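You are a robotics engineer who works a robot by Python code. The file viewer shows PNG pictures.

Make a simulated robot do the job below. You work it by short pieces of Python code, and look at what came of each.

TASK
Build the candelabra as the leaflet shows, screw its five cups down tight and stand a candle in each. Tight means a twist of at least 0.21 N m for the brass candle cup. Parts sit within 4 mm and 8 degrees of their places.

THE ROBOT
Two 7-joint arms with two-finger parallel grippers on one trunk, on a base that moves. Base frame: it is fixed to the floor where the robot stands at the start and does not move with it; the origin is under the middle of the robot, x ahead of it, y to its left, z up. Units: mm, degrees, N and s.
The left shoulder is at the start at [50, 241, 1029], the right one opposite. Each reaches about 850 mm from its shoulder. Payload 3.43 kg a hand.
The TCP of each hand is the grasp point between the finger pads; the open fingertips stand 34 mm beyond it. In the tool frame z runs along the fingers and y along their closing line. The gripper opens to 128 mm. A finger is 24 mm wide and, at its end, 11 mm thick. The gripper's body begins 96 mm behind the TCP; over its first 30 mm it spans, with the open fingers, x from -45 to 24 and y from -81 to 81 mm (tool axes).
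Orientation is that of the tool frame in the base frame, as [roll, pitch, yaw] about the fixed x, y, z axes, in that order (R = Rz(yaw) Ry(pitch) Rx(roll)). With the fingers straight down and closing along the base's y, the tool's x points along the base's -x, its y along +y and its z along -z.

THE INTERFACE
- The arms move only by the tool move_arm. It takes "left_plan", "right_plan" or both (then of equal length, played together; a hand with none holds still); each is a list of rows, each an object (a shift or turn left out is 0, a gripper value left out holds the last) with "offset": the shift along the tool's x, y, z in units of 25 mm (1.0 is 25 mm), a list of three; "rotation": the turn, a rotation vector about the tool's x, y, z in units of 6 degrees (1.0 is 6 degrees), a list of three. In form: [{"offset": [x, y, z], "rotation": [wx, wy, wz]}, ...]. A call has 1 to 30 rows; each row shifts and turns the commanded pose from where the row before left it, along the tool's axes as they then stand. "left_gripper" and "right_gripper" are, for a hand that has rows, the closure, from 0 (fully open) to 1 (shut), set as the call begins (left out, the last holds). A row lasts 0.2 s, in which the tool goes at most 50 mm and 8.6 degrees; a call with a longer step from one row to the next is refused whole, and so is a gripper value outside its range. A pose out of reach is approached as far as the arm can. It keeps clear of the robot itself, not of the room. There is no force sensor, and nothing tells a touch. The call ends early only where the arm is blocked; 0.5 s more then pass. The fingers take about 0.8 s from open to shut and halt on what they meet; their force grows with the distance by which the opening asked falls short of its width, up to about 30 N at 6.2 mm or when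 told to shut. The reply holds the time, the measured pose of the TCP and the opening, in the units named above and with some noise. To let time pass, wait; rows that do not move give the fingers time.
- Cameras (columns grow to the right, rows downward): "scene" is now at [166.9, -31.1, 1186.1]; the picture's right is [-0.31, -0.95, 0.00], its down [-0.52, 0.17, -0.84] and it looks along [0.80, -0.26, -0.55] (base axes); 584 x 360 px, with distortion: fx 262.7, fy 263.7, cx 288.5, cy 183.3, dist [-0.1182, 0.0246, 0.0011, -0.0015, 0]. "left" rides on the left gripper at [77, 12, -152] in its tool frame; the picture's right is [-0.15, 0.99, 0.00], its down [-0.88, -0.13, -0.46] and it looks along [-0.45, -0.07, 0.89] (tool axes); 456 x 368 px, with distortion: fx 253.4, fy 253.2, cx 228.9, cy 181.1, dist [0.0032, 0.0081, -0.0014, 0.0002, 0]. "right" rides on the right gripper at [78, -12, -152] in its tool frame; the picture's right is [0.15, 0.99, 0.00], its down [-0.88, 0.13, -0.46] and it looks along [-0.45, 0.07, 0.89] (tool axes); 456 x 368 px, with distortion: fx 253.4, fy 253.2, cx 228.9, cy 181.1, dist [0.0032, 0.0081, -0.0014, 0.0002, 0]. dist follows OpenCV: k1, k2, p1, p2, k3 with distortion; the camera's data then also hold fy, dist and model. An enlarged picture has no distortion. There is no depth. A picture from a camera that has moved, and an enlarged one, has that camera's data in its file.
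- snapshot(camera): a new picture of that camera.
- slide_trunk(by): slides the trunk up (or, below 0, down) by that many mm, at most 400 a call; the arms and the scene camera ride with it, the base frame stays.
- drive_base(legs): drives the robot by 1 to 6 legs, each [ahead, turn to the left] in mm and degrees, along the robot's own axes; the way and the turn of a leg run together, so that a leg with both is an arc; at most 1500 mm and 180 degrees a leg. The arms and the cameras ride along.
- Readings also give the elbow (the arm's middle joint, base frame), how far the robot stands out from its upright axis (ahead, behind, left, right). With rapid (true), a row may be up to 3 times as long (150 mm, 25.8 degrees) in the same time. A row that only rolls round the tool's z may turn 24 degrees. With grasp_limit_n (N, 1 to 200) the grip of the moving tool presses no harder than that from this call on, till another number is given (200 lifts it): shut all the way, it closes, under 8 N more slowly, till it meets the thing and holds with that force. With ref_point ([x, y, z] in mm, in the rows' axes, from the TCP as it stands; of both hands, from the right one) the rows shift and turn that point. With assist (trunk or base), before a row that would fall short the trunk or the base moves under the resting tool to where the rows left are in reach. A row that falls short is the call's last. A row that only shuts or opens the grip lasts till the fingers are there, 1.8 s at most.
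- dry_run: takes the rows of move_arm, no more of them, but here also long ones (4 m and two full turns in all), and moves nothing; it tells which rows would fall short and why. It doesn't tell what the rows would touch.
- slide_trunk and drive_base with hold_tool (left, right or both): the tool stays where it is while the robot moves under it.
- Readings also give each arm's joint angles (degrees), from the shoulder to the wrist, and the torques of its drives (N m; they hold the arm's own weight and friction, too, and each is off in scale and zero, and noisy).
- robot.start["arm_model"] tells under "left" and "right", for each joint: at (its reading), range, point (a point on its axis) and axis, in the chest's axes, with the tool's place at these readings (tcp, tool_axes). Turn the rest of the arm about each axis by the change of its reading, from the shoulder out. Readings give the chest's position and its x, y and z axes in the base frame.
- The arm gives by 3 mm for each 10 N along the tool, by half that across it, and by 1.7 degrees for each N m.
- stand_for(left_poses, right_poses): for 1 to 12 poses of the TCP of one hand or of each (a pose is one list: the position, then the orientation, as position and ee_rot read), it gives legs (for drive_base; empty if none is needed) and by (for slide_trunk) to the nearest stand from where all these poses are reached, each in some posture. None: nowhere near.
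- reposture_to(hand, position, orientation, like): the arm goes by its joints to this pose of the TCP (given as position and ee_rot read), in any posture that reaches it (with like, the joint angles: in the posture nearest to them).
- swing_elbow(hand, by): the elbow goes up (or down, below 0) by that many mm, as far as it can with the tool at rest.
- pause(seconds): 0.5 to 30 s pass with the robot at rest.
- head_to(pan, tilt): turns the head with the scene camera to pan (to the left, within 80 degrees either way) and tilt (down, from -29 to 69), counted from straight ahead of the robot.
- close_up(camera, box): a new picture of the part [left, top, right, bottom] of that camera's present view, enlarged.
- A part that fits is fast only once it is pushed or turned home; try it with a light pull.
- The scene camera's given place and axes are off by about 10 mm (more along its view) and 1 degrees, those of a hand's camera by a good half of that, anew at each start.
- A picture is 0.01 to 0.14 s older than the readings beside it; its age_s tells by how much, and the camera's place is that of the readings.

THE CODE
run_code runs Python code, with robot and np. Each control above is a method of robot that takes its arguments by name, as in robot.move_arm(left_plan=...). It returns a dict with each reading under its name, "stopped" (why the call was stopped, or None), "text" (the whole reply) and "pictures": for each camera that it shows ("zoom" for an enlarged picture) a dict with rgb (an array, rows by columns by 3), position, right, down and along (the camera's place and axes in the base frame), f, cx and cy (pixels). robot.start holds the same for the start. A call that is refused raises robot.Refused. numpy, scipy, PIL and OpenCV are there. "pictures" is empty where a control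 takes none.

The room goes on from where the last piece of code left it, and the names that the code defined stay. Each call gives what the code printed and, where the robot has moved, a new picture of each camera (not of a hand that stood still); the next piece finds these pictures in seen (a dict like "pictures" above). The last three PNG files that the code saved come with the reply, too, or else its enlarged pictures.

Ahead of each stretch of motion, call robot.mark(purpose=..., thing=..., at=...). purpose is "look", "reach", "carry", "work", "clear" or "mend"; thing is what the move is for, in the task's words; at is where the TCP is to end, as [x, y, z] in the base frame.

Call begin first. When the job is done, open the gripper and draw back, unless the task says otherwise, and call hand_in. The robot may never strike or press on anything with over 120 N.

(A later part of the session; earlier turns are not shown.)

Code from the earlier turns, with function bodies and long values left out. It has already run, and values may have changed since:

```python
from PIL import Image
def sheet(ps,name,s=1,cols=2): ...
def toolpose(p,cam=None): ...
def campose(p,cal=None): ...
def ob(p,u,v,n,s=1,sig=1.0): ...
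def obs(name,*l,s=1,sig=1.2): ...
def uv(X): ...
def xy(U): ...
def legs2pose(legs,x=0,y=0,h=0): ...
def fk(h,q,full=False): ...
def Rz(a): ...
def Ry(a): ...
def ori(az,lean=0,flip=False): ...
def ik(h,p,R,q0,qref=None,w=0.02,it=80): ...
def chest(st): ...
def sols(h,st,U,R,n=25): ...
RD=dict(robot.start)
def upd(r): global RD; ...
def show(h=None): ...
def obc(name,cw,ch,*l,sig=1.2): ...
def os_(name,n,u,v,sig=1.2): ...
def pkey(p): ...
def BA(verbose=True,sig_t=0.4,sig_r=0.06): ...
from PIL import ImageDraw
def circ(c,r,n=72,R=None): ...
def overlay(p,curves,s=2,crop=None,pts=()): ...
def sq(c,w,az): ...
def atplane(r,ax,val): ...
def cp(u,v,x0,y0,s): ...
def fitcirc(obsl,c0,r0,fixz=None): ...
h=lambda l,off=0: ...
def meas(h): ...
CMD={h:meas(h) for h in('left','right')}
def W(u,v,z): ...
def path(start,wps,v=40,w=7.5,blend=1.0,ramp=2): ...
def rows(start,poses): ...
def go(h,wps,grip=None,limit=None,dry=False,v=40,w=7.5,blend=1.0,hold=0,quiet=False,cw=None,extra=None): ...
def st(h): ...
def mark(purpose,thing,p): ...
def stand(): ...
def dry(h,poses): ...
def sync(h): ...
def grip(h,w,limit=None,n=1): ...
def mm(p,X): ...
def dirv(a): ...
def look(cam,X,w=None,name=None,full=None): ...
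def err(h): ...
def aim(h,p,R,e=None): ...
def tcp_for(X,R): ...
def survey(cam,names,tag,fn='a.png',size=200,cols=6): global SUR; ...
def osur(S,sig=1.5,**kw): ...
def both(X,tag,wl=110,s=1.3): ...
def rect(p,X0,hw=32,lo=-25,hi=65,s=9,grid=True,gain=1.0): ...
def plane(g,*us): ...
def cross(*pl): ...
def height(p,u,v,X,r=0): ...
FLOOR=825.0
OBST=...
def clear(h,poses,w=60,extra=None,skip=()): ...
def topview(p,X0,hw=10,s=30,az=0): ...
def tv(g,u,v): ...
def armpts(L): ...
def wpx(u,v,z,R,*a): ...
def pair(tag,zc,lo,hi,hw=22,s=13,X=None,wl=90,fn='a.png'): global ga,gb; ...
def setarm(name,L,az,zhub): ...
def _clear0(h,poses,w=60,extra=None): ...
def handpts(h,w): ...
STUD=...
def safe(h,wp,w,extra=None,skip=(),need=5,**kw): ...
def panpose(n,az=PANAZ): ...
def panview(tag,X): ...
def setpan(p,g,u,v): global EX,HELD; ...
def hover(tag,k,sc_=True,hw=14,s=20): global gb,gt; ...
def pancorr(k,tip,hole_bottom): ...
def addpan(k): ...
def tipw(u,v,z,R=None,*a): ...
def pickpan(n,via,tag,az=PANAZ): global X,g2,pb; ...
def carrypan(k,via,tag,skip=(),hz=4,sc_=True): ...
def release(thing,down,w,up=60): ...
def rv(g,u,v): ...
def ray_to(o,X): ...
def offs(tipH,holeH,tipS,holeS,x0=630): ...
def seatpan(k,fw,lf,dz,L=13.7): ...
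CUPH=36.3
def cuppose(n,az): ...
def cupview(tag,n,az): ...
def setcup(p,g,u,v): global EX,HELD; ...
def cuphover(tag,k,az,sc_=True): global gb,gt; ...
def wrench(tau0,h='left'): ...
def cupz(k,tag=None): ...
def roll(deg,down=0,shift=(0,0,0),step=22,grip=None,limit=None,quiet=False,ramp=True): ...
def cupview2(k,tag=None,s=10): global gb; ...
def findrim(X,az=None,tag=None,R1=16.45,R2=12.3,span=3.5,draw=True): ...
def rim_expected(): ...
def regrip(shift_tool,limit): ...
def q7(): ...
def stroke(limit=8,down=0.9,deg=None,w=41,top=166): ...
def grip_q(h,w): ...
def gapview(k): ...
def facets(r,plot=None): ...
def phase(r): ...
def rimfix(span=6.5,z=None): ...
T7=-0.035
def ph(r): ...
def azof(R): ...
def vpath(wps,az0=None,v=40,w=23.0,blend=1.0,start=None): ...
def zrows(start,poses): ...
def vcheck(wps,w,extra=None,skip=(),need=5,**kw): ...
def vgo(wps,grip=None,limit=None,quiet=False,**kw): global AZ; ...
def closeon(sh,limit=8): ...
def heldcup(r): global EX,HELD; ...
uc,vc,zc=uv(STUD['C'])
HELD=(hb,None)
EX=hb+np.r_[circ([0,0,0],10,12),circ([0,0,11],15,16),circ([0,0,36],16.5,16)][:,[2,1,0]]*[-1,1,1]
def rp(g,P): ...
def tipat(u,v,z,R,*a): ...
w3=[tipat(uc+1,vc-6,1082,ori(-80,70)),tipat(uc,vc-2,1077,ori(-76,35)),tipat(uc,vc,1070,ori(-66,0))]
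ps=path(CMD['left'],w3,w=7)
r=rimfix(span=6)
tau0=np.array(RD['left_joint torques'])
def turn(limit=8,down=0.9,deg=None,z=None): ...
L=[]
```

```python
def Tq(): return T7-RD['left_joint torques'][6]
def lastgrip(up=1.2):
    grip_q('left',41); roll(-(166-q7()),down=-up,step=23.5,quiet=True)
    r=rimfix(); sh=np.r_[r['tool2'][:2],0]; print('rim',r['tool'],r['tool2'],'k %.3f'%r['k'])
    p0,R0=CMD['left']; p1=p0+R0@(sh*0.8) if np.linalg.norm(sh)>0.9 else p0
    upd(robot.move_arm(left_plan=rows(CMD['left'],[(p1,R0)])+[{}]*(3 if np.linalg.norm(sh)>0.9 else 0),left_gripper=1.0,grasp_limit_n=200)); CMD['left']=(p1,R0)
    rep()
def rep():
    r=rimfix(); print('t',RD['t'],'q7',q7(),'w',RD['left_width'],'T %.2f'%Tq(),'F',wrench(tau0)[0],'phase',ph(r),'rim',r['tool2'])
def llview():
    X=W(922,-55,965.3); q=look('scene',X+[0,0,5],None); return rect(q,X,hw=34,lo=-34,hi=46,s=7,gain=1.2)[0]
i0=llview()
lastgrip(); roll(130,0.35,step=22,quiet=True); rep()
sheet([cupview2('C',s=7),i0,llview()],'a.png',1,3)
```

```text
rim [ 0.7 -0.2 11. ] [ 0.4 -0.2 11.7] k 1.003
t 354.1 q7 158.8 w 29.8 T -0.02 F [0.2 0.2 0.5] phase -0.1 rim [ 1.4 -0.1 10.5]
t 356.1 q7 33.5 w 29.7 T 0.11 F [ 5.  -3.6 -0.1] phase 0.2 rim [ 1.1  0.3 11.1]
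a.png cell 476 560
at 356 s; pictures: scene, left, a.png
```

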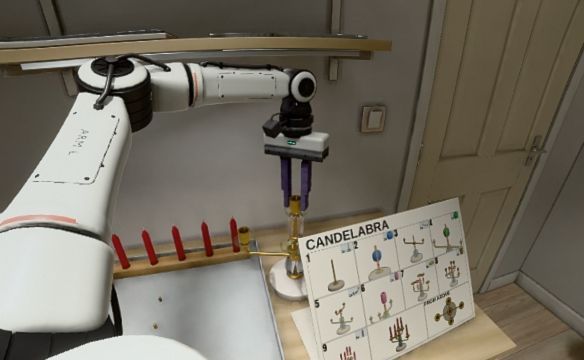

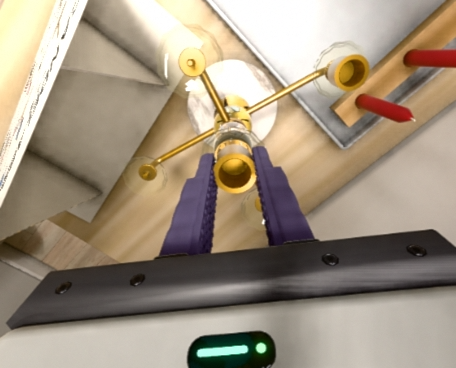

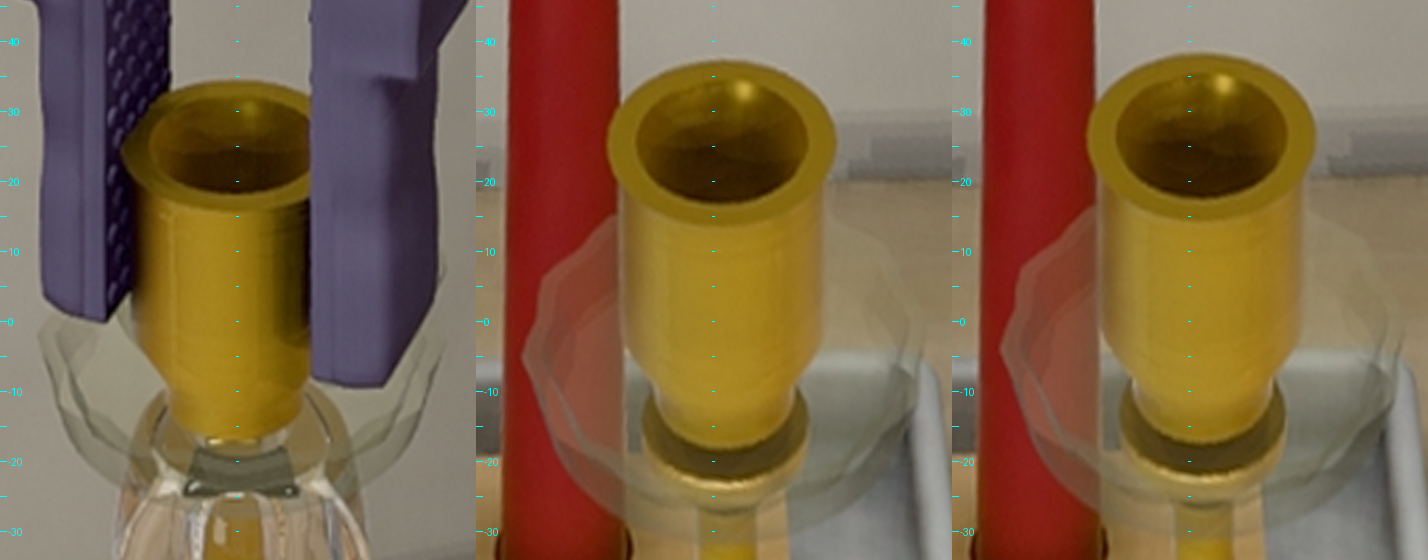

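```python
roll(55,0.15,step=14,quiet=True); rep()
if Tq()<0.27: roll(35,0.1,step=12,quiet=True); rep()
sheet([cupview2('C',s=7),i0,llview()],'a.png',1,3)
```

```text
t 357.5 q7 -20.3 w 29.7 T 0.17 F [-0.7 -5.  -1.6] phase 0.2 rim [ 1.3  0.  10.4]
t 358.7 q7 -54.4 w 29.7 T 0.20 F [-0.4 -4.   1.1] phase -0.2 rim [ 1.2  0.1 10.7]
a.png cell 476 560
at 359 s; pictures: scene, left, a.png
```

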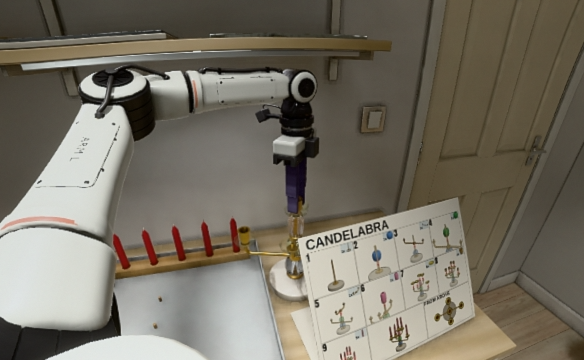

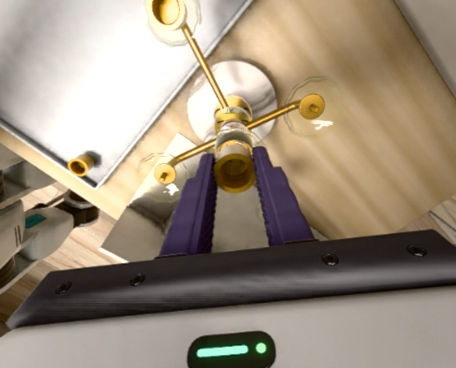

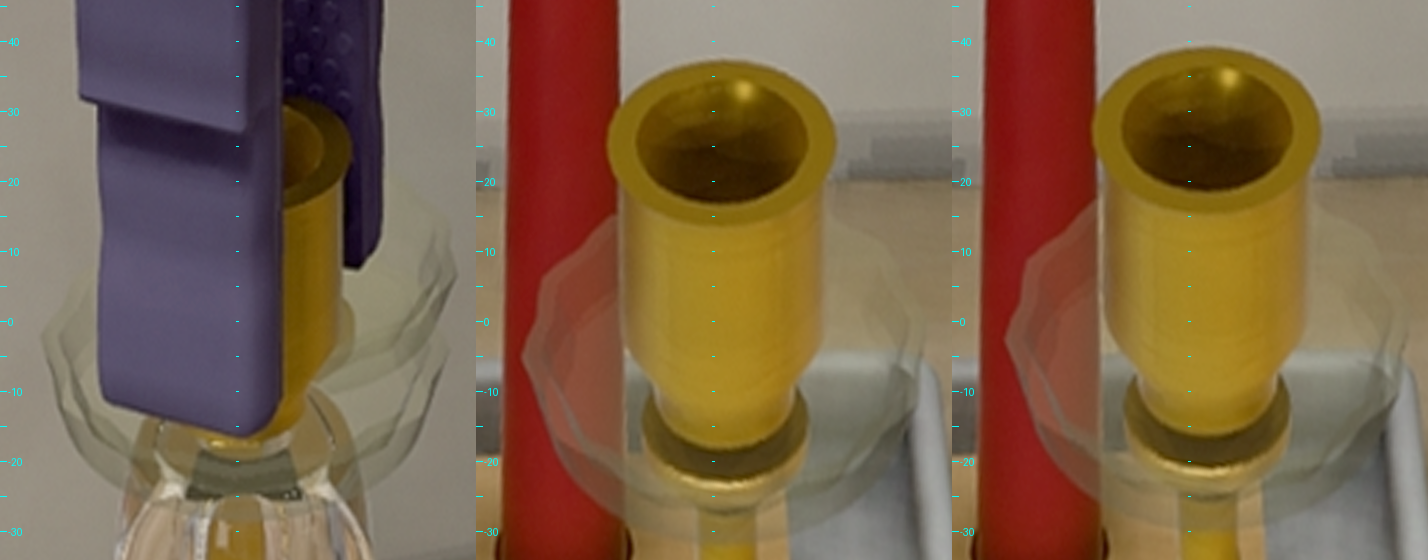

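```python
roll(50,0.1,step=13,quiet=True); rep()
if Tq()<0.28: roll(30,0.05,step=10,quiet=True); rep()
sheet([cupview2('C',s=7),i0,llview()],'a.png',1,3)
```

```text
t 360.1 q7 -103.8 w 29.4 T 0.15 F [ 4.3 -2.7 -0.1] phase -1.9 rim [-3.   0.  11.3]
t 361.2 q7 -133.4 w 29.5 T 0.29 F [-1.5 -5.  -3.5] phase -2.9 rim [-3.4  0.1 12.6]
a.png cell 476 560
at 361 s; pictures: scene, left, a.png
```

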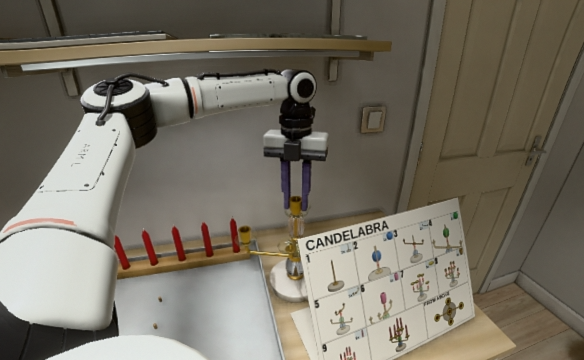

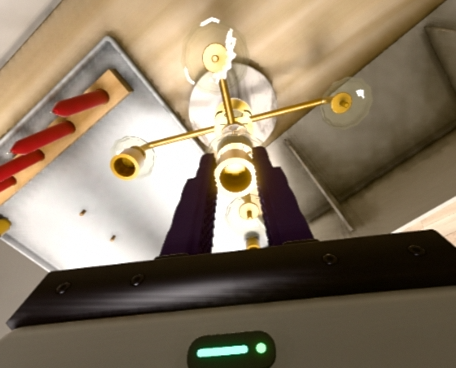

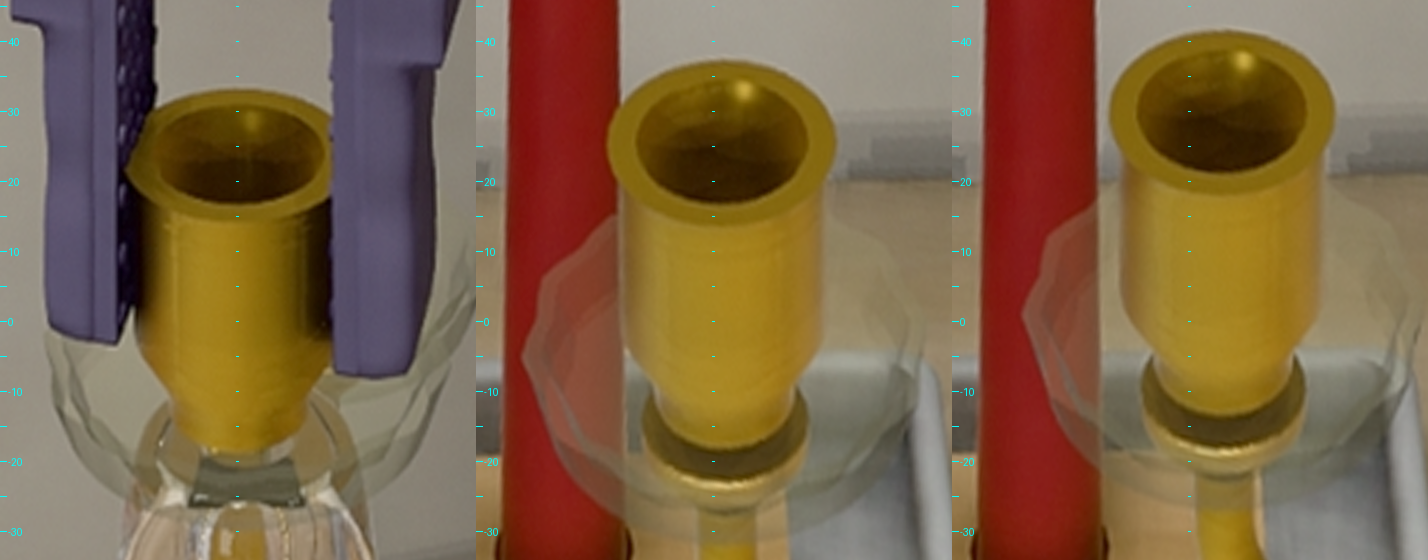

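```python
s_=robot.snapshot(camera='scene'); print([k for k in s_.keys()])
f_=s_['pictures']['scene']; f_['cam']='scene'
q=look('scene',W(882,-181,850),None); 
z=robot.close_up(camera='scene',box=[230,190,350,310])['pictures']['zoom']; Image.fromarray(z['rgb']).save('a.png')
print([robot.snapshot(camera='scene').get('left_joint torques') for i in range(3)])
```

```text
['stopped', 'text', 'taken', 'pictures']
[None, None, None]
at 361 s; pictures: a.png
```

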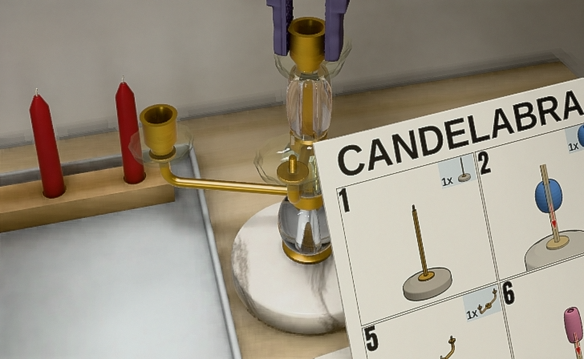

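```python
roll(18,0.0,step=9,quiet=True); rep(); print(RD['left_joint torques'])
z=robot.close_up(camera='scene',box=[230,190,350,310])['pictures']['zoom']; sheet([cupview2('C',s=7),llview(),z['rgb']],'a.png',1,3)
```

```text
t 362.0 q7 -151.2 w 29.5 T 0.29 F [-1.2 -5.2 -1.2] phase -3.4 rim [-3.2  0.1 12. ]
[16.54, 4.09, 5.15, -1.59, -0.85, -1.1, -0.32]
a.png cell 584 560
at 362 s; pictures: scene, left, a.png
```

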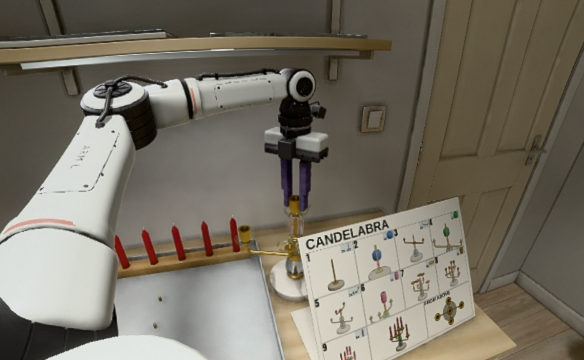

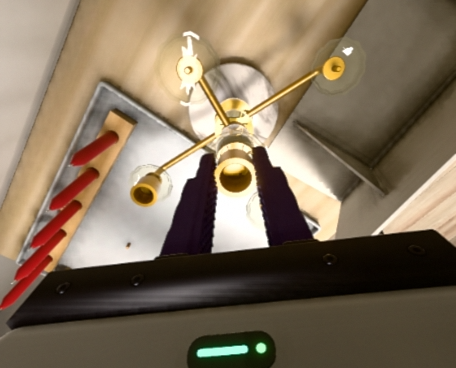

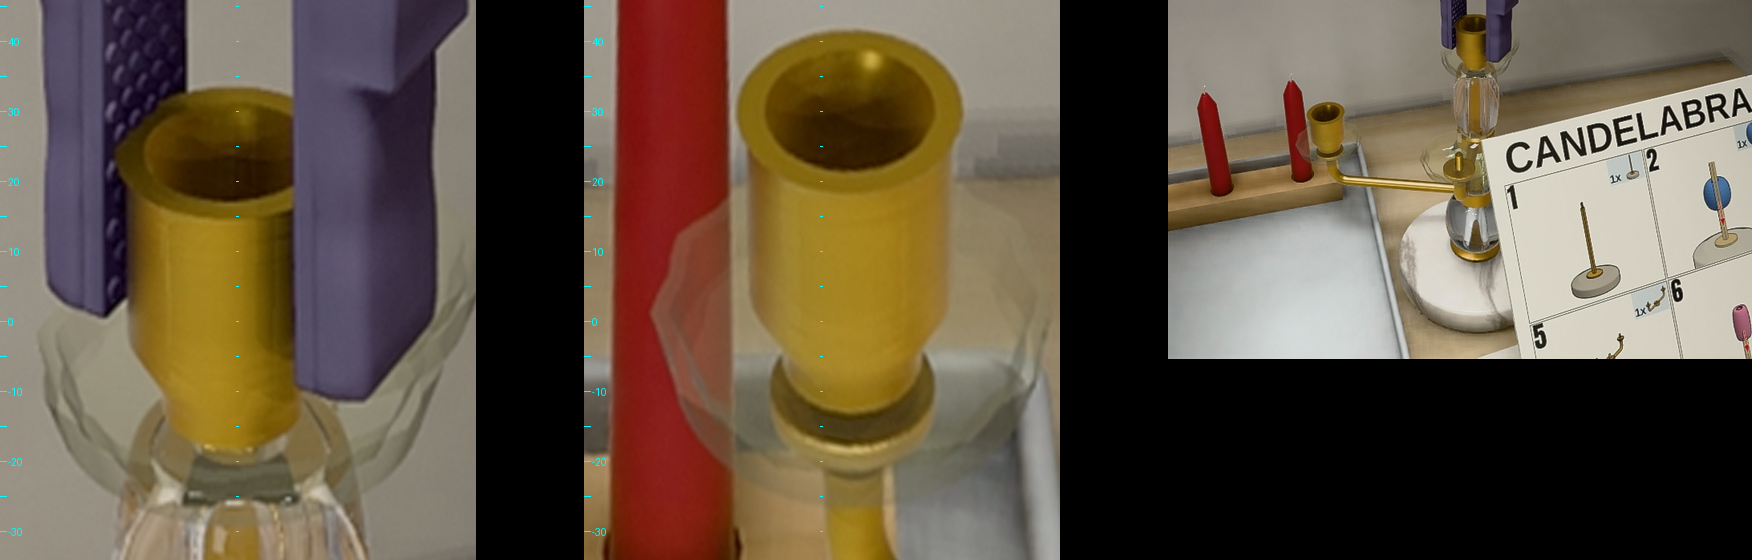

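```python
mark('clear','second cup',CMD['left'][0]+[0,0,30]); grip_q('left',46)
AZ=azof(CMD['left'][1])-360; print(AZ,uv(CMD['left'][0]))
L=[]; GT={}
for k,dz in(('Lr',-14),('Sf',-14),('Sn',-14),('Ll',25)):
    X=STUD[k]+[0,0,dz]; p=look('left',X,45,'top_'+k); i,GT[k]=topview(p,X,hw=26,s=8,az=0); GT[k]['p']=p; L.append(i)
for k in('Sn','Sf','C'):
    q=look('scene',STUD[k],None); i,GT['s'+k]=rect(q,STUD[k],hw=26,lo=-22,hi=30,s=8,gain=1.2); L.append(i)
q=look('scene',STUD['Ll']+[0,0,15],None); i,GT['sLl']=rect(q,STUD['Ll'],hw=26,lo=-10,hi=42,s=8,gain=1.2); L.append(i)
sheet(L,'a.png',1,4)
```

```text
-226.2999999999999 [ 881.7 -180.4 1100.8]
a.png cell 416 416
at 363 s; pictures: scene, left, a.png
```

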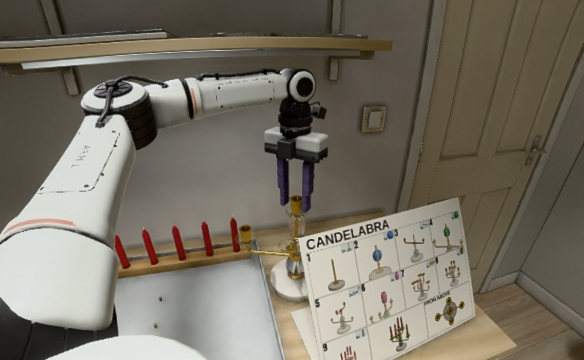

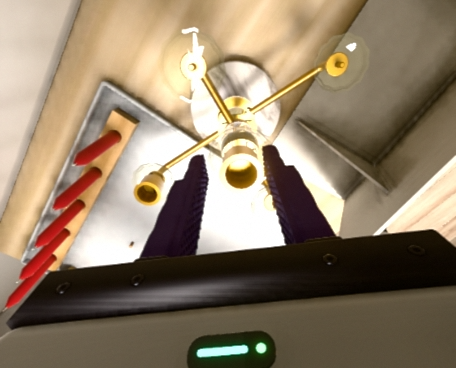

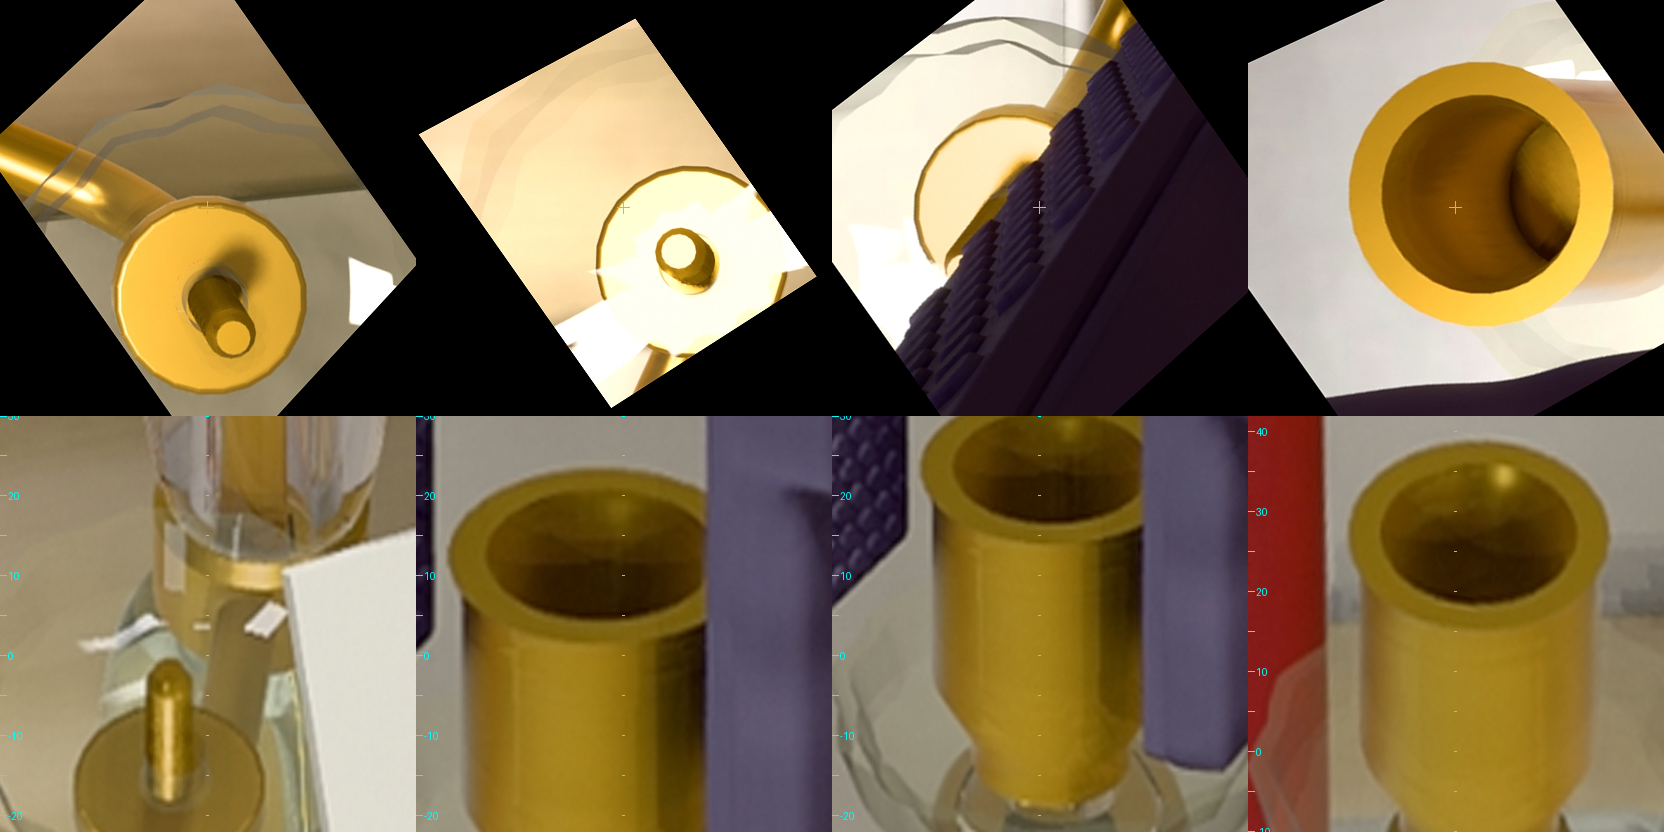

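```python
sLr=tv(GT['Lr'],210,295); sSf=tv(GT['Sf'],277,262); sSn=tv(GT['Sn'],181,202); rLl=tv(GT['Ll'],233,194); r=rimfix(span=7)
print(uv(sLr),uv(sSf),uv(sSn),uv(rLl),uv(r['X']),r['tool2'],r['k'])
STUD['Lr']=sLr+[0,0,14]; STUD['Sf']=sSf+[0,0,14]; STUD['Sn']=sSn+[0,0,14]; STUD['Ll']=rLl-[0,0,25]
cC=r['t']+r['R']@r['tool2']; STUD['C']=np.r_[cC[:2],1062.3]; print(uv(cC))
def setobst():
    for k in [k for k in OBST if k[0] in 'LS' or k[:3]=='pan' or k in('cupLl','cupC','cupLr','cupSf','cupSn')]: del OBST[k]
    c=uv(STUD['C'])
    for k in('stem','blue','foot','green','pink'): OBST[k]=(c[0],c[1])+tuple(OBST[k][2:])
    for k,s in STUD.items():
        u,v,z=uv(s); OBST['pan'+k]=(u,v,29.5,z-2,z-15); OBST['Stud'+k]=(u,v,3,z,z-14)
        if k!='C': OBST['Send'+k]=(u,v,12,z-14,z-54)
        if k in CUPS: OBST['cup'+k]=(u,v,16.5,z+25.5,z-12)
        if k in CANDS: OBST['cnd'+k]=(u,v,11,z+140,z)
    for a,b,n,zz,t in(('Lr','Ll',20,909,'L'),('Sn','Sf',12,971.5,'S')):
        for i in range(n+1):
            u,v,_=uv(STUD[a]+(STUD[b]-STUD[a])*i/n); OBST[t+str(i)]=(u,v,6,zz+12,zz)
CUPS={'Ll','C'}; CANDS=set(); setobst()
u0,v0,z0=uv(CMD['left'][0])
for n,(u,v) in dict(cupFR=(633,-54.6),cupFL=(668,326),cupBL=(975,332)).items():
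    for az in(-100,-60):
        wp=[(u0,v0,z0+8,AZ+5,10),((u0+u)/2,(v0+v)/2+30,1090,(AZ+az)/2),(u,v,960,az-10),(u,v,872,az)]
        print(n,az,end=' '); vcheck(wp,46,skip=(n,'cupC'))
```

```text
[ 831.  -303.6  950.5] [ 954.6 -217.1 1011. ] [ 806.1 -150.  1012.1] [928.3 -61.1 990.3] [ 879.9 -182.8 1087.8] [-0.5  4.8 11.5] 1.0040219226360039
[ 879.8 -182.7 1087.3]
cupFR -100 19 rows {'panC': (8, 0.0), 'leaflet': (13, 8.5), 'shelf': (13, 2.0), 'floor': (13, 18.0), 'stem': (15, 0.0), 'StudC': (18, 0.0)} left hand would fall short: row 16 (row 16: joint 4 at its end (1 is at the shoulder); short by 11.0 mm and 2.0 degrees; another posture of the arm reaches the last pose; with assist the robot looks for a place from which the rows are in reach)
cupFR -60 24 rows {'panC': (8, 0.0), 'shelf': (13, 2.0), 'floor': (13, 23.0), 'stem': (15, 0.0), 'StudC': (18, 0.0), 'pink': (21, 0.0)} every row is in reach
cupFL -100 20 rows {'panC': (9, 0.0), 'stem': (10, 1.5), 'shelf': (13, 2.0), 'floor': (13, 19.0), 'StudC': (13, 1.5), 'pink': (21, 0.0)} left hand would fall short: row 13, 14, 15, 16, 17, 18, 19, 20 (row 13: joint 2, 6 at its end (1 is at the shoulder); short by 11.0 mm and 2.0 degrees; another posture of the arm reaches the last pose; with assist the robot looks for a place from which the rows are in reach)
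cupFL -60 24 rows {'panC': (8, 0.0), 'stem': (10, 1.5), 'StudC': (12, 1.5), 'shelf': (13, 2.0), 'floor': (13, 23.0), 'pink': (21, 0.0)} left hand would fall short: row 16, 17, 18, 19, 20, 21, 22, 23 (row 16: joint 2, 6 at its end (1 is at the shoulder); short by 17.0 mm and 4.0 degrees; another posture of the arm reaches the last pose; with assist the robot looks for a place from which the rows are in reach)
cupBL -100 19 rows {'cand1': (-4, 18.0), 'stem': (9, 1.5), 'panC': (9, 0.0), 'StudC': (10, 1.5), 'shelf': (12, 2.0), 'floor': (13, 18.0)} every row is in reach
cupBL -60 24 rows {'cand1': (3, 23.0), 'stem': (8, 1.5), 'panC': (8, 0.0), 'StudC': (10, 2.5), 'shelf': (12, 3.0), 'floor': (13, 23.0)} every row is in reach
at 363 s; pictures: scene, 1062_zoom.png
```

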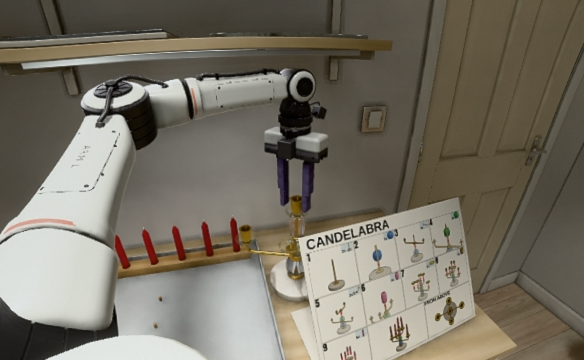

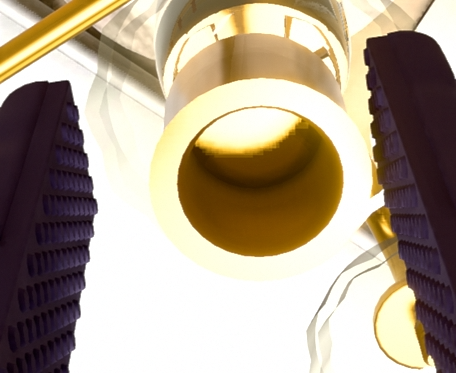

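```python
p0,R0=CMD['left']; ex=uv(p0+R0@[-14,4.5,-4]); ex2=uv(p0+R0@[-40,4.5,-6])
out=[(*ex,AZ,12),(*ex2,AZ+2,20)]
ul,vl,zl=uv(STUD['Lr'])
wFR=out+[(780,-50,1070,-175),(700,-35,965,-115),(642,-54,915,-80,20)]
vcheck(wFR,46)
back=[(633,-54.6,872,-80),(636,-55,905,-76),(720,-45,990,-35),(805,-100,1115,10),(820,-200,1130,40),(ul,vl+8,1090,68),(ul,vl,zl+47+6,83),(ul,vl,zl+47-12,83)]
vcheck(wFR+back,34,skip=('cupFR',),v=80,w=20)
vcheck(wFR+back+[(ul,vl,zl+47-12,-240)],34,skip=('cupFR',),v=100,w=30)
for az in(-100,-60,0):
    print('FL',az,end=' '); vcheck(out+[(800,0,1040,-170),(775,157,930,-110),(720,260,915,az-10),(668,326,915,az),(668,326,876,az)],46,skip=('cupFL',),v=60,w=12)
```

```text
22 rows {'cupC': (5, 0.0), 'panC': (7, 0.0), 'shelf': (14, 2.0), 'stem': (16, 0.0), 'StudC': (19, 0.0), 'cupFR': (20, 21.0)} every row is in reach
Traceback (most recent call last):
  File "code155", line 7, in <module>
    vcheck(wFR+back,34,skip=('cupFR',),v=80,w=20)
    ~~~~~~^^^^^^^^^^^^^^^^^^^^^^^^^^^^^^^^^^^^^^^
TypeError: vcheck() got multiple values for argument 'w'
at 363 s; pictures: scene
```

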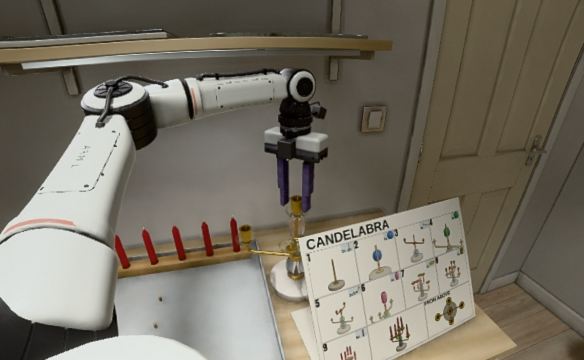

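```python
def vdry(wps,n=30):
    "coarse reach test, one row per waypoint"
    p0,R0=CMD['left']; ps=[]; az=AZ; last=p0
    for x in wps:
        k=int(np.ceil(abs(x[3]-az)/120)) or 1
        for i in range(1,k+1): ps.append((last+(W(*x[:3])-last)*i/k,R0@Rz(AZ-(az+(x[3]-az)*i/k))))
        az=x[3]; last=W(*x[:3])
    return robot.dry_run(left_plan=zrows(CMD['left'],ps))['text'][:330]
print(vdry(wFR+back))
print(vdry(wFR+back+[(ul,vl,zl+47-12,-240)]))
for az in(-100,-60,0):
    print('FL',az,vdry(out+[(800,0,1040,-170),(775,157,930,-110),(720,260,915,az-10),(668,326,915,az),(668,326,876,az)]))
```

```text
every row is in reach
every row is in reach
FL -100 every row is in reach
FL -60 every row is in reach
FL 0 every row is in reach
at 363 s; pictures: scene
```

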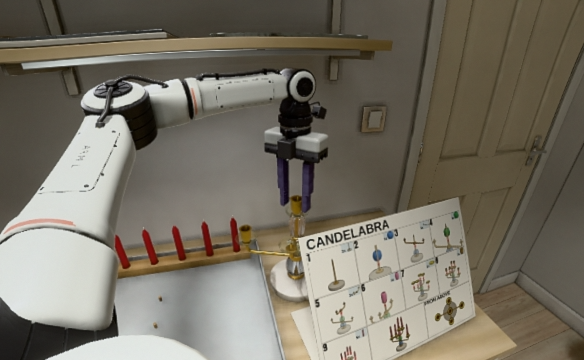

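```python
mark('reach','third cup',W(633,-54.6,872))
vgo(wFR)
r=findrim(W(633,-54.6,FLOOR+CUPH),span=6); print(uv(r['X']),r['tool'],r['k'],r['score'])
sheet([r['im']],'a.png',1,1)
```

```text
left t 367.4 uv [642.  -52.9 911.2] err [ 0.   1.1 -3.8] [0.31, 0.07, 0.31] w 46.2 elb [ 790.5  182.1 1261.3] chest z 1222.9 
   q [-51.2, 103.9, 28.1, 142.2, 76.3, -68.7, 46.1] tau [9.67, 3.02, 3.73, 1.79, -0.01, 0.08, -0.07]
[633.5 -54.4 861.3] [-0.3 -9.3 50.2] 0.9969148850751045 17.93447290145155
a.png cell 384 384
at 367 s; pictures: scene, left, a.png
```

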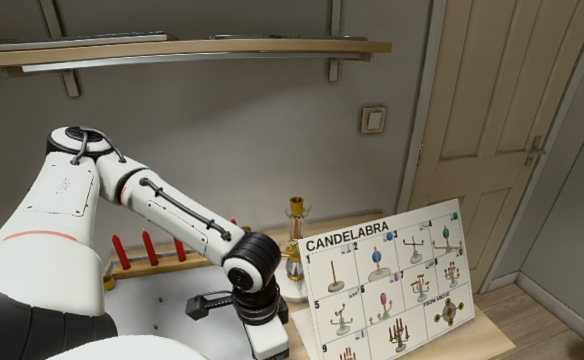

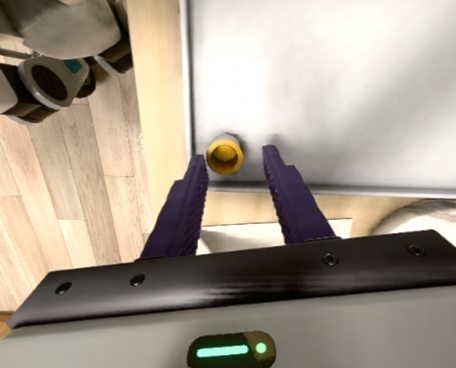

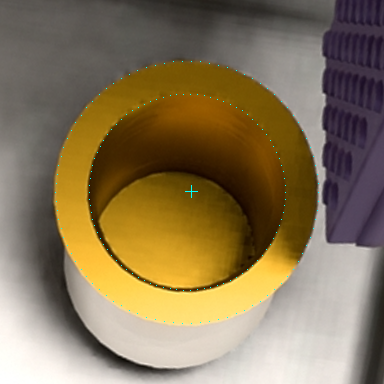

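```python
wp=[(634,-54.6,900,-45,10),(633.5,-54.8,882,-18,10),(633.5,-54.8,875,-15,5)]
assert vcheck(wp,43,skip=('cupFR',))
vgo(wp,grip=43)
r=rimfix(); print(uv(r['X']),r['tool'],r['tool2'],r['k'])
sheet([r['im']],'a.png',1,1)
```

```text
11 rows {'floor': (16, 10.0)} every row is in reach
left t 370.0 uv [634.4 -54.1 873.1] err [ 0.9  0.7 -1.9] [0.0, -0.0, 0.01] w 43.0 elb [ 792.6  132.3 1287.3] chest z 1221.8 
   q [-54.5, 115.4, 19.2, 140.1, 68.7, -54.9, 119.8] tau [11.03, 3.04, 3.71, 1.8, 0.24, 0.07, -0.07]
[633.1 -54.5 861.5] [ 1.7 -1.3 11. ] [ 1.8 -1.3 10.8] 1.0083333333333333
a.png cell 384 384
at 370 s; pictures: scene, left, a.png
```

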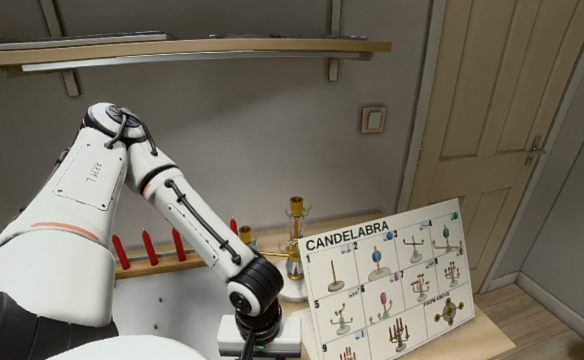

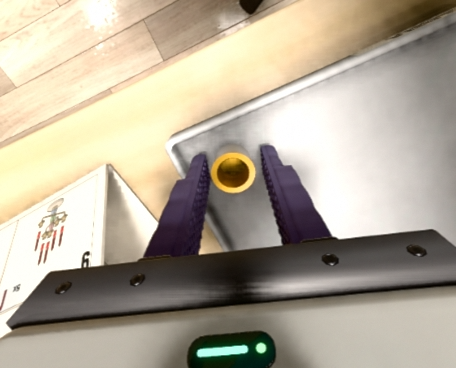

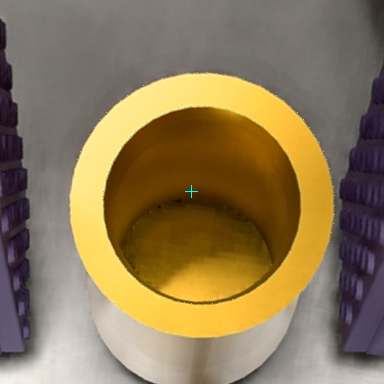

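```python
p0,R0=CMD['left']; go('left',[(p0+R0@[1.6,-1.1,0],R0)],v=3,blend=0,quiet=True)
grip('left',0,limit=22)
r=rimfix(); print(uv(r['X']),r['tool'],r['tool2'],r['k']); heldcup(r); del OBST['cupFR']
u0,v0,z0=uv(CMD['left'][0]); ul,vl,zl=uv(STUD['Lr'])
wp=[(u0+3,v0,z0+32,-14,16),(720,-45,990,-5),(805,-100,1118,20),(820,-200,1135,42),(ul,vl+10,1095,68,30),(ul,vl,zl+47.3+24,80,20),(ul,vl,zl+47.3+7,83,8)]
vcheck(wp,30,EX,skip=('StudLr',),v=36)
sheet([r['im']],'a.png',1,1)
```

```text
left t 371.7 uv [633.7 -54.3 873.5] err [ 2.1  1.1 -1.5] [-0.04, 0.14, -0.29] w 30.2 elb [ 794.8  126.8 1286.2] chest z 1221.7 
   q [-55.0, 115.8, 19.6, 140.3, 68.5, -54.9, 120.6] tau [10.36, 2.92, 3.53, 1.78, 0.12, 0.13, -0.03]
[634.3 -54.6 861.6] [-0.  -0.1 11. ] [-1.  -0.2 13.1] 0.9951352633124269
24 rows {'floor': (6, 0.0), 'panLr': (9, 23.0), 'leaflet': (12, 6.0), 'SendLr': (21, 23.0), 'cupC': (23, 12.5), 'panSn': (24, 8.5)} every row is in reach
a.png cell 384 384
at 372 s; pictures: scene, left, a.png
```

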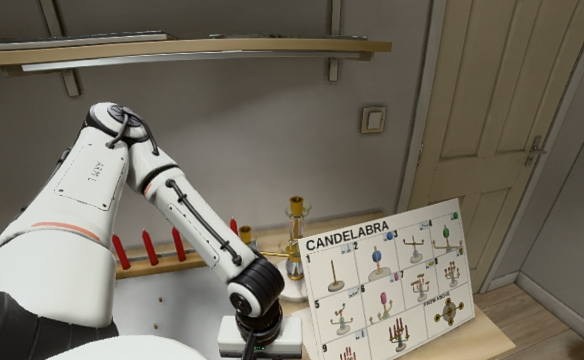

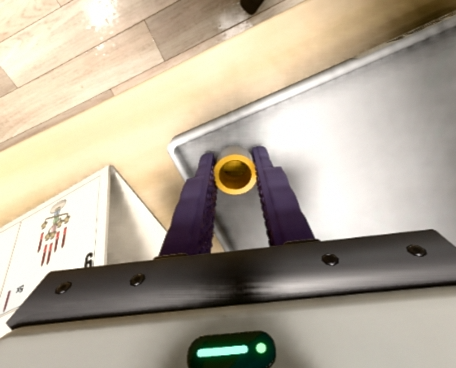

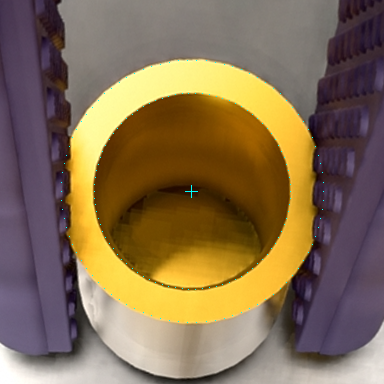

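```python
HELD=(np.array([-0.4,-0.1,48.0]),HELD[1])
wp=[(u0+3,v0+2,z0+32,-14,16),(722,-22,990,-5),(808,-92,1120,20),(818,-200,1137,42),(ul,vl+8,1095,68,30),(ul,vl,zl+48+24,80,20),(ul,vl,zl+48+7,83,8)]
assert vcheck(wp,30,EX,skip=('StudLr',),v=36)
mark('carry','third cup',W(ul,vl,zl+48-8))
vgo(wp,v=36)
cuphover('c3a','Lr',83,sc_=False)
```

```text
24 rows {'floor': (7, 0.0), 'panLr': (10, 23.0), 'SendLr': (22, 23.0), 'leaflet': (25, 21.0), 'cupC': (25, 12.5), 'shelf': (30, 14.5)} every row is in reach
left t 377.1 uv [ 831.  -302.1 1017.5] err [ 0.1  1.5 -2. ] [0.02, -0.22, -0.19] w 30.2 elb [ 744.6  -25.2 1335.8] chest z 1218.1 
   q [-60.8, 146.6, 37.3, 65.1, 128.4, -72.1, 158.7] tau [22.33, 2.13, 4.9, -3.29, 0.22, 0.06, -0.06]
a.png cell 560 560
cup bottom by camera pose [ 831.7 -302.7  970. ] stud [ 831.  -303.6  964.5]
at 377 s; pictures: scene, left, a.png
```

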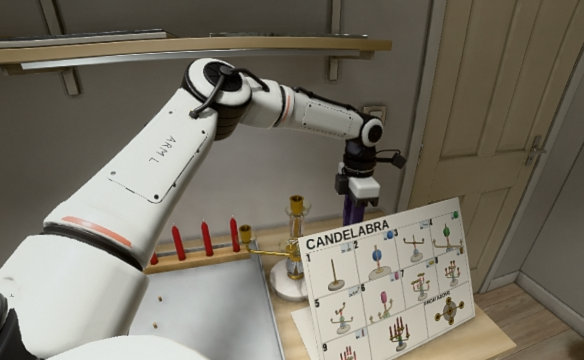

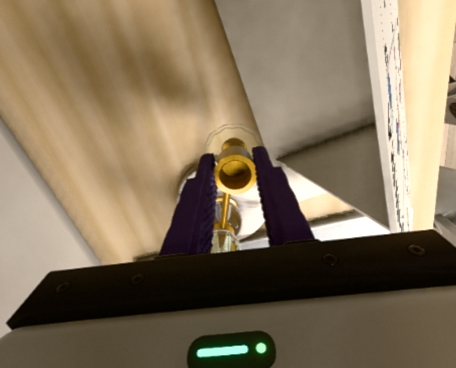

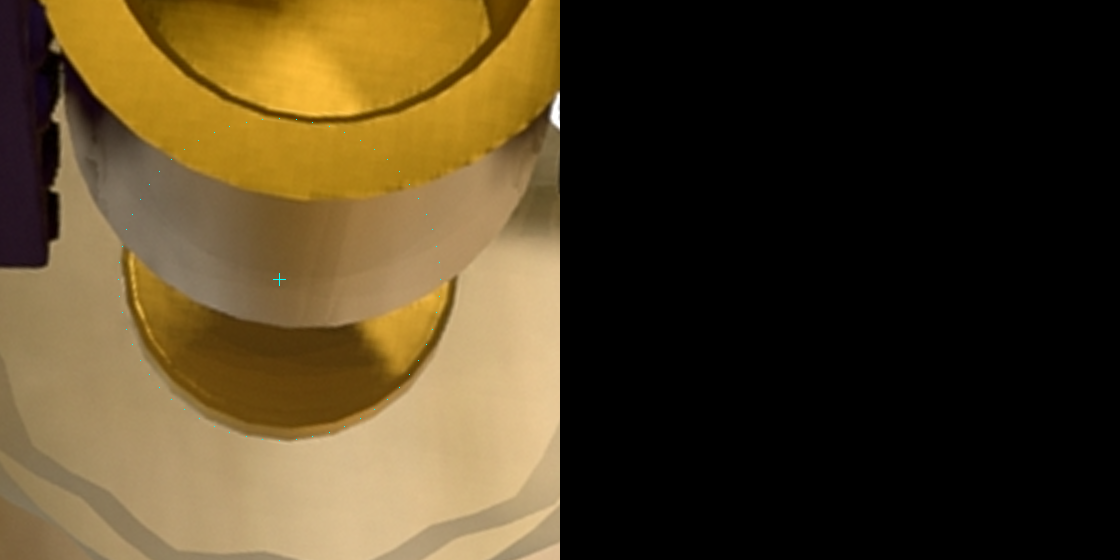

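```python
def tvp(g,P):
    o=campose(g['p'])[0]; P=np.atleast_2d(P); Q=o+(P-o)*((g['X0'][2]-o[2])/(P[:,2]-o[2]))[:,None]; D=Q-g['X0']
    return np.c_[(g['hw']-D@g['l'])*g['s']-.5,(g['hw']-D@g['f'])*g['s']-.5]
def cupfit(k,az,tag=None):
    global gt
    X=STUD[k]; p=look('left',X+[0,0,15],105,tag); t,R=toolpose(p); cb=t+R@HELD[0]; seat=np.r_[cb[:2],X[2]-14]
    f1=W(*dirv(az),0); i,gt=topview(p,seat+f1*12,hw=32,s=14,az=az); gt['p']=p
    I=Image.fromarray(i); D=ImageDraw.Draw(I)
    for P,c in((circ(cb+[0,0,36.3],16.45),'#00ffff'),(circ(cb+[0,0,36.3],12.3),'#00ffff'),(circ(cb+[0,0,11.5],15),'#00ff00'),(circ(seat,11.5),'#0000ff'),(circ(seat-[0,0,2],12),'#ff0000')):
        for x,y in tvp(gt,P): D.ellipse([x-1,y-1,x+1,y+1],fill=c)
    I.save('a.png'); print('cup bottom',uv(cb),'stud',uv(X))
cupfit('Lr',83)
```

```text
cup bottom [ 831.7 -302.7  970. ] stud [ 831.  -303.6  964.5]
at 377 s; pictures: a.png
```

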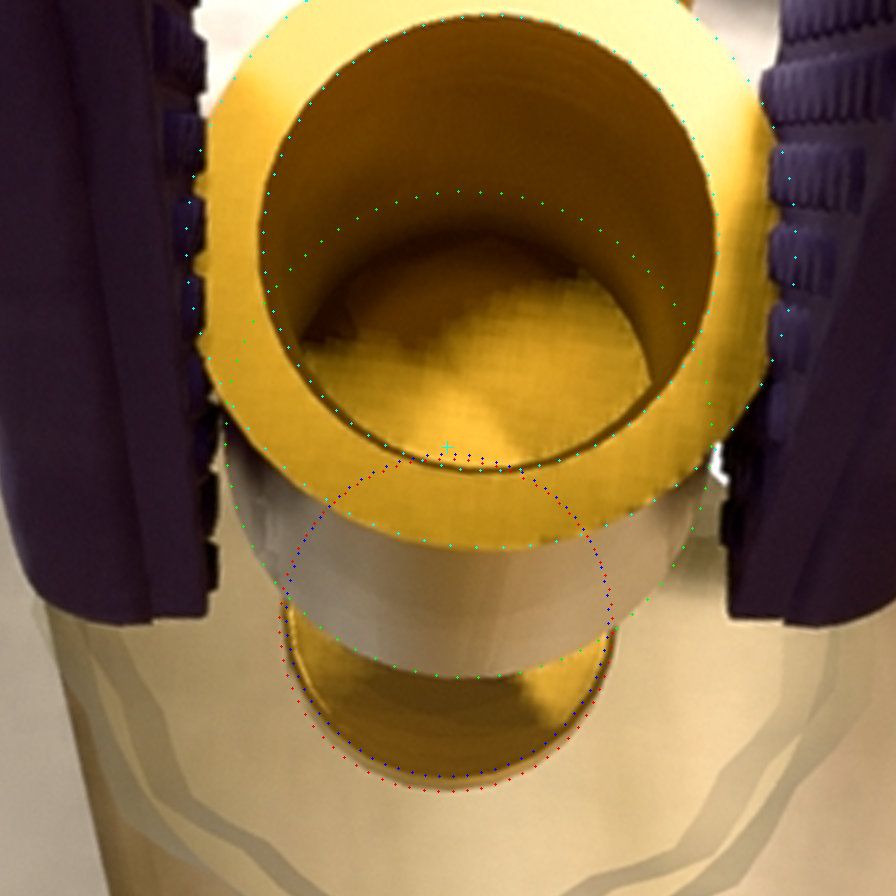

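```python
tau0=np.array(RD['left_joint torques']); p0,R0=CMD['left']
go('left',[(p0-[0,0,8],R0)],v=2.2,blend=0); print(wrench(tau0)); cupfit('Lr',83)
```

```text
left t 378.2 uv [ 831.8 -302.4 1009. ] err [ 0.8  1.2 -2.5] [0.02, -0.22, -0.19] w 30.2 elb [ 745.9  -27.  1328.8] chest z 1218.1 
   q [-61.7, 146.6, 37.2, 64.9, 128.3, -71.2, 158.6] tau [22.68, 2.0, 4.7, -3.34, 0.09, 0.18, -0.05]
(array([-0.6,  0.3, -0. ]), 0.01)
cup bottom [ 832.8 -302.4  960.5] stud [ 831.  -303.6  964.5]
at 378 s; pictures: scene, left, a.png
```

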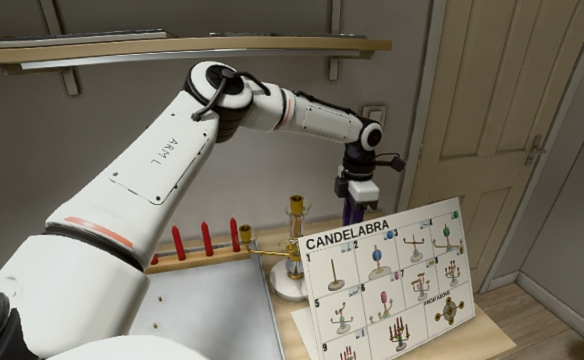

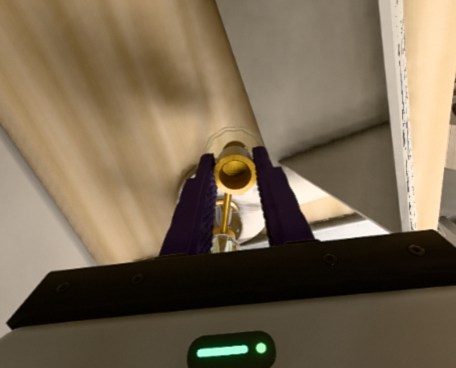

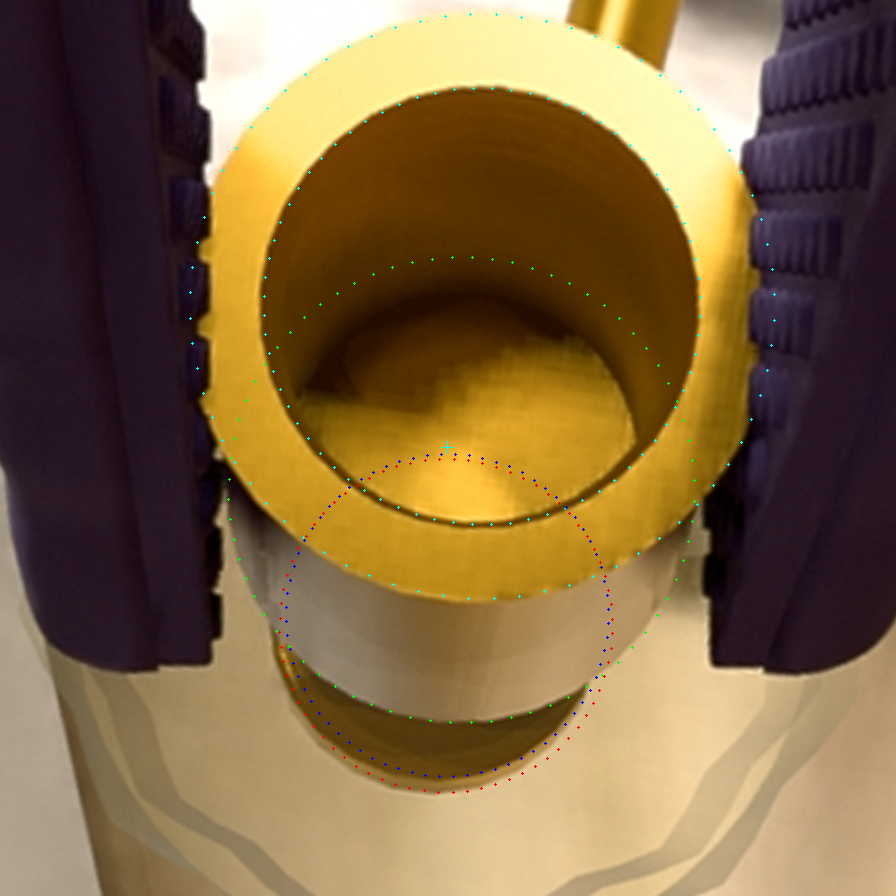

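```python
p0,R0=CMD['left']
go('left',[(p0+R0@[0,0.5,0]-[0,0,4.5],R0)],v=1.6,blend=0); print(wrench(tau0)); cupfit('Lr',83)
```

```text
left t 379.1 uv [ 830.8 -302.6 1005.5] err [ 0.3  0.9 -1.5] [-0.08, -0.18, -0.19] w 30.1 elb [ 740.9  -31.  1329. ] chest z 1218.2 
   q [-62.0, 146.7, 37.2, 64.9, 128.2, -70.9, 158.6] tau [18.11, 1.93, 3.28, -2.32, 0.0, 0.53, -0.03]
(array([-1.3,  1.5,  8.8]), 0.03)
cup bottom [ 832.9 -302.1  958.6] stud [ 831.  -303.6  964.5]
at 379 s; pictures: scene, a.png
```

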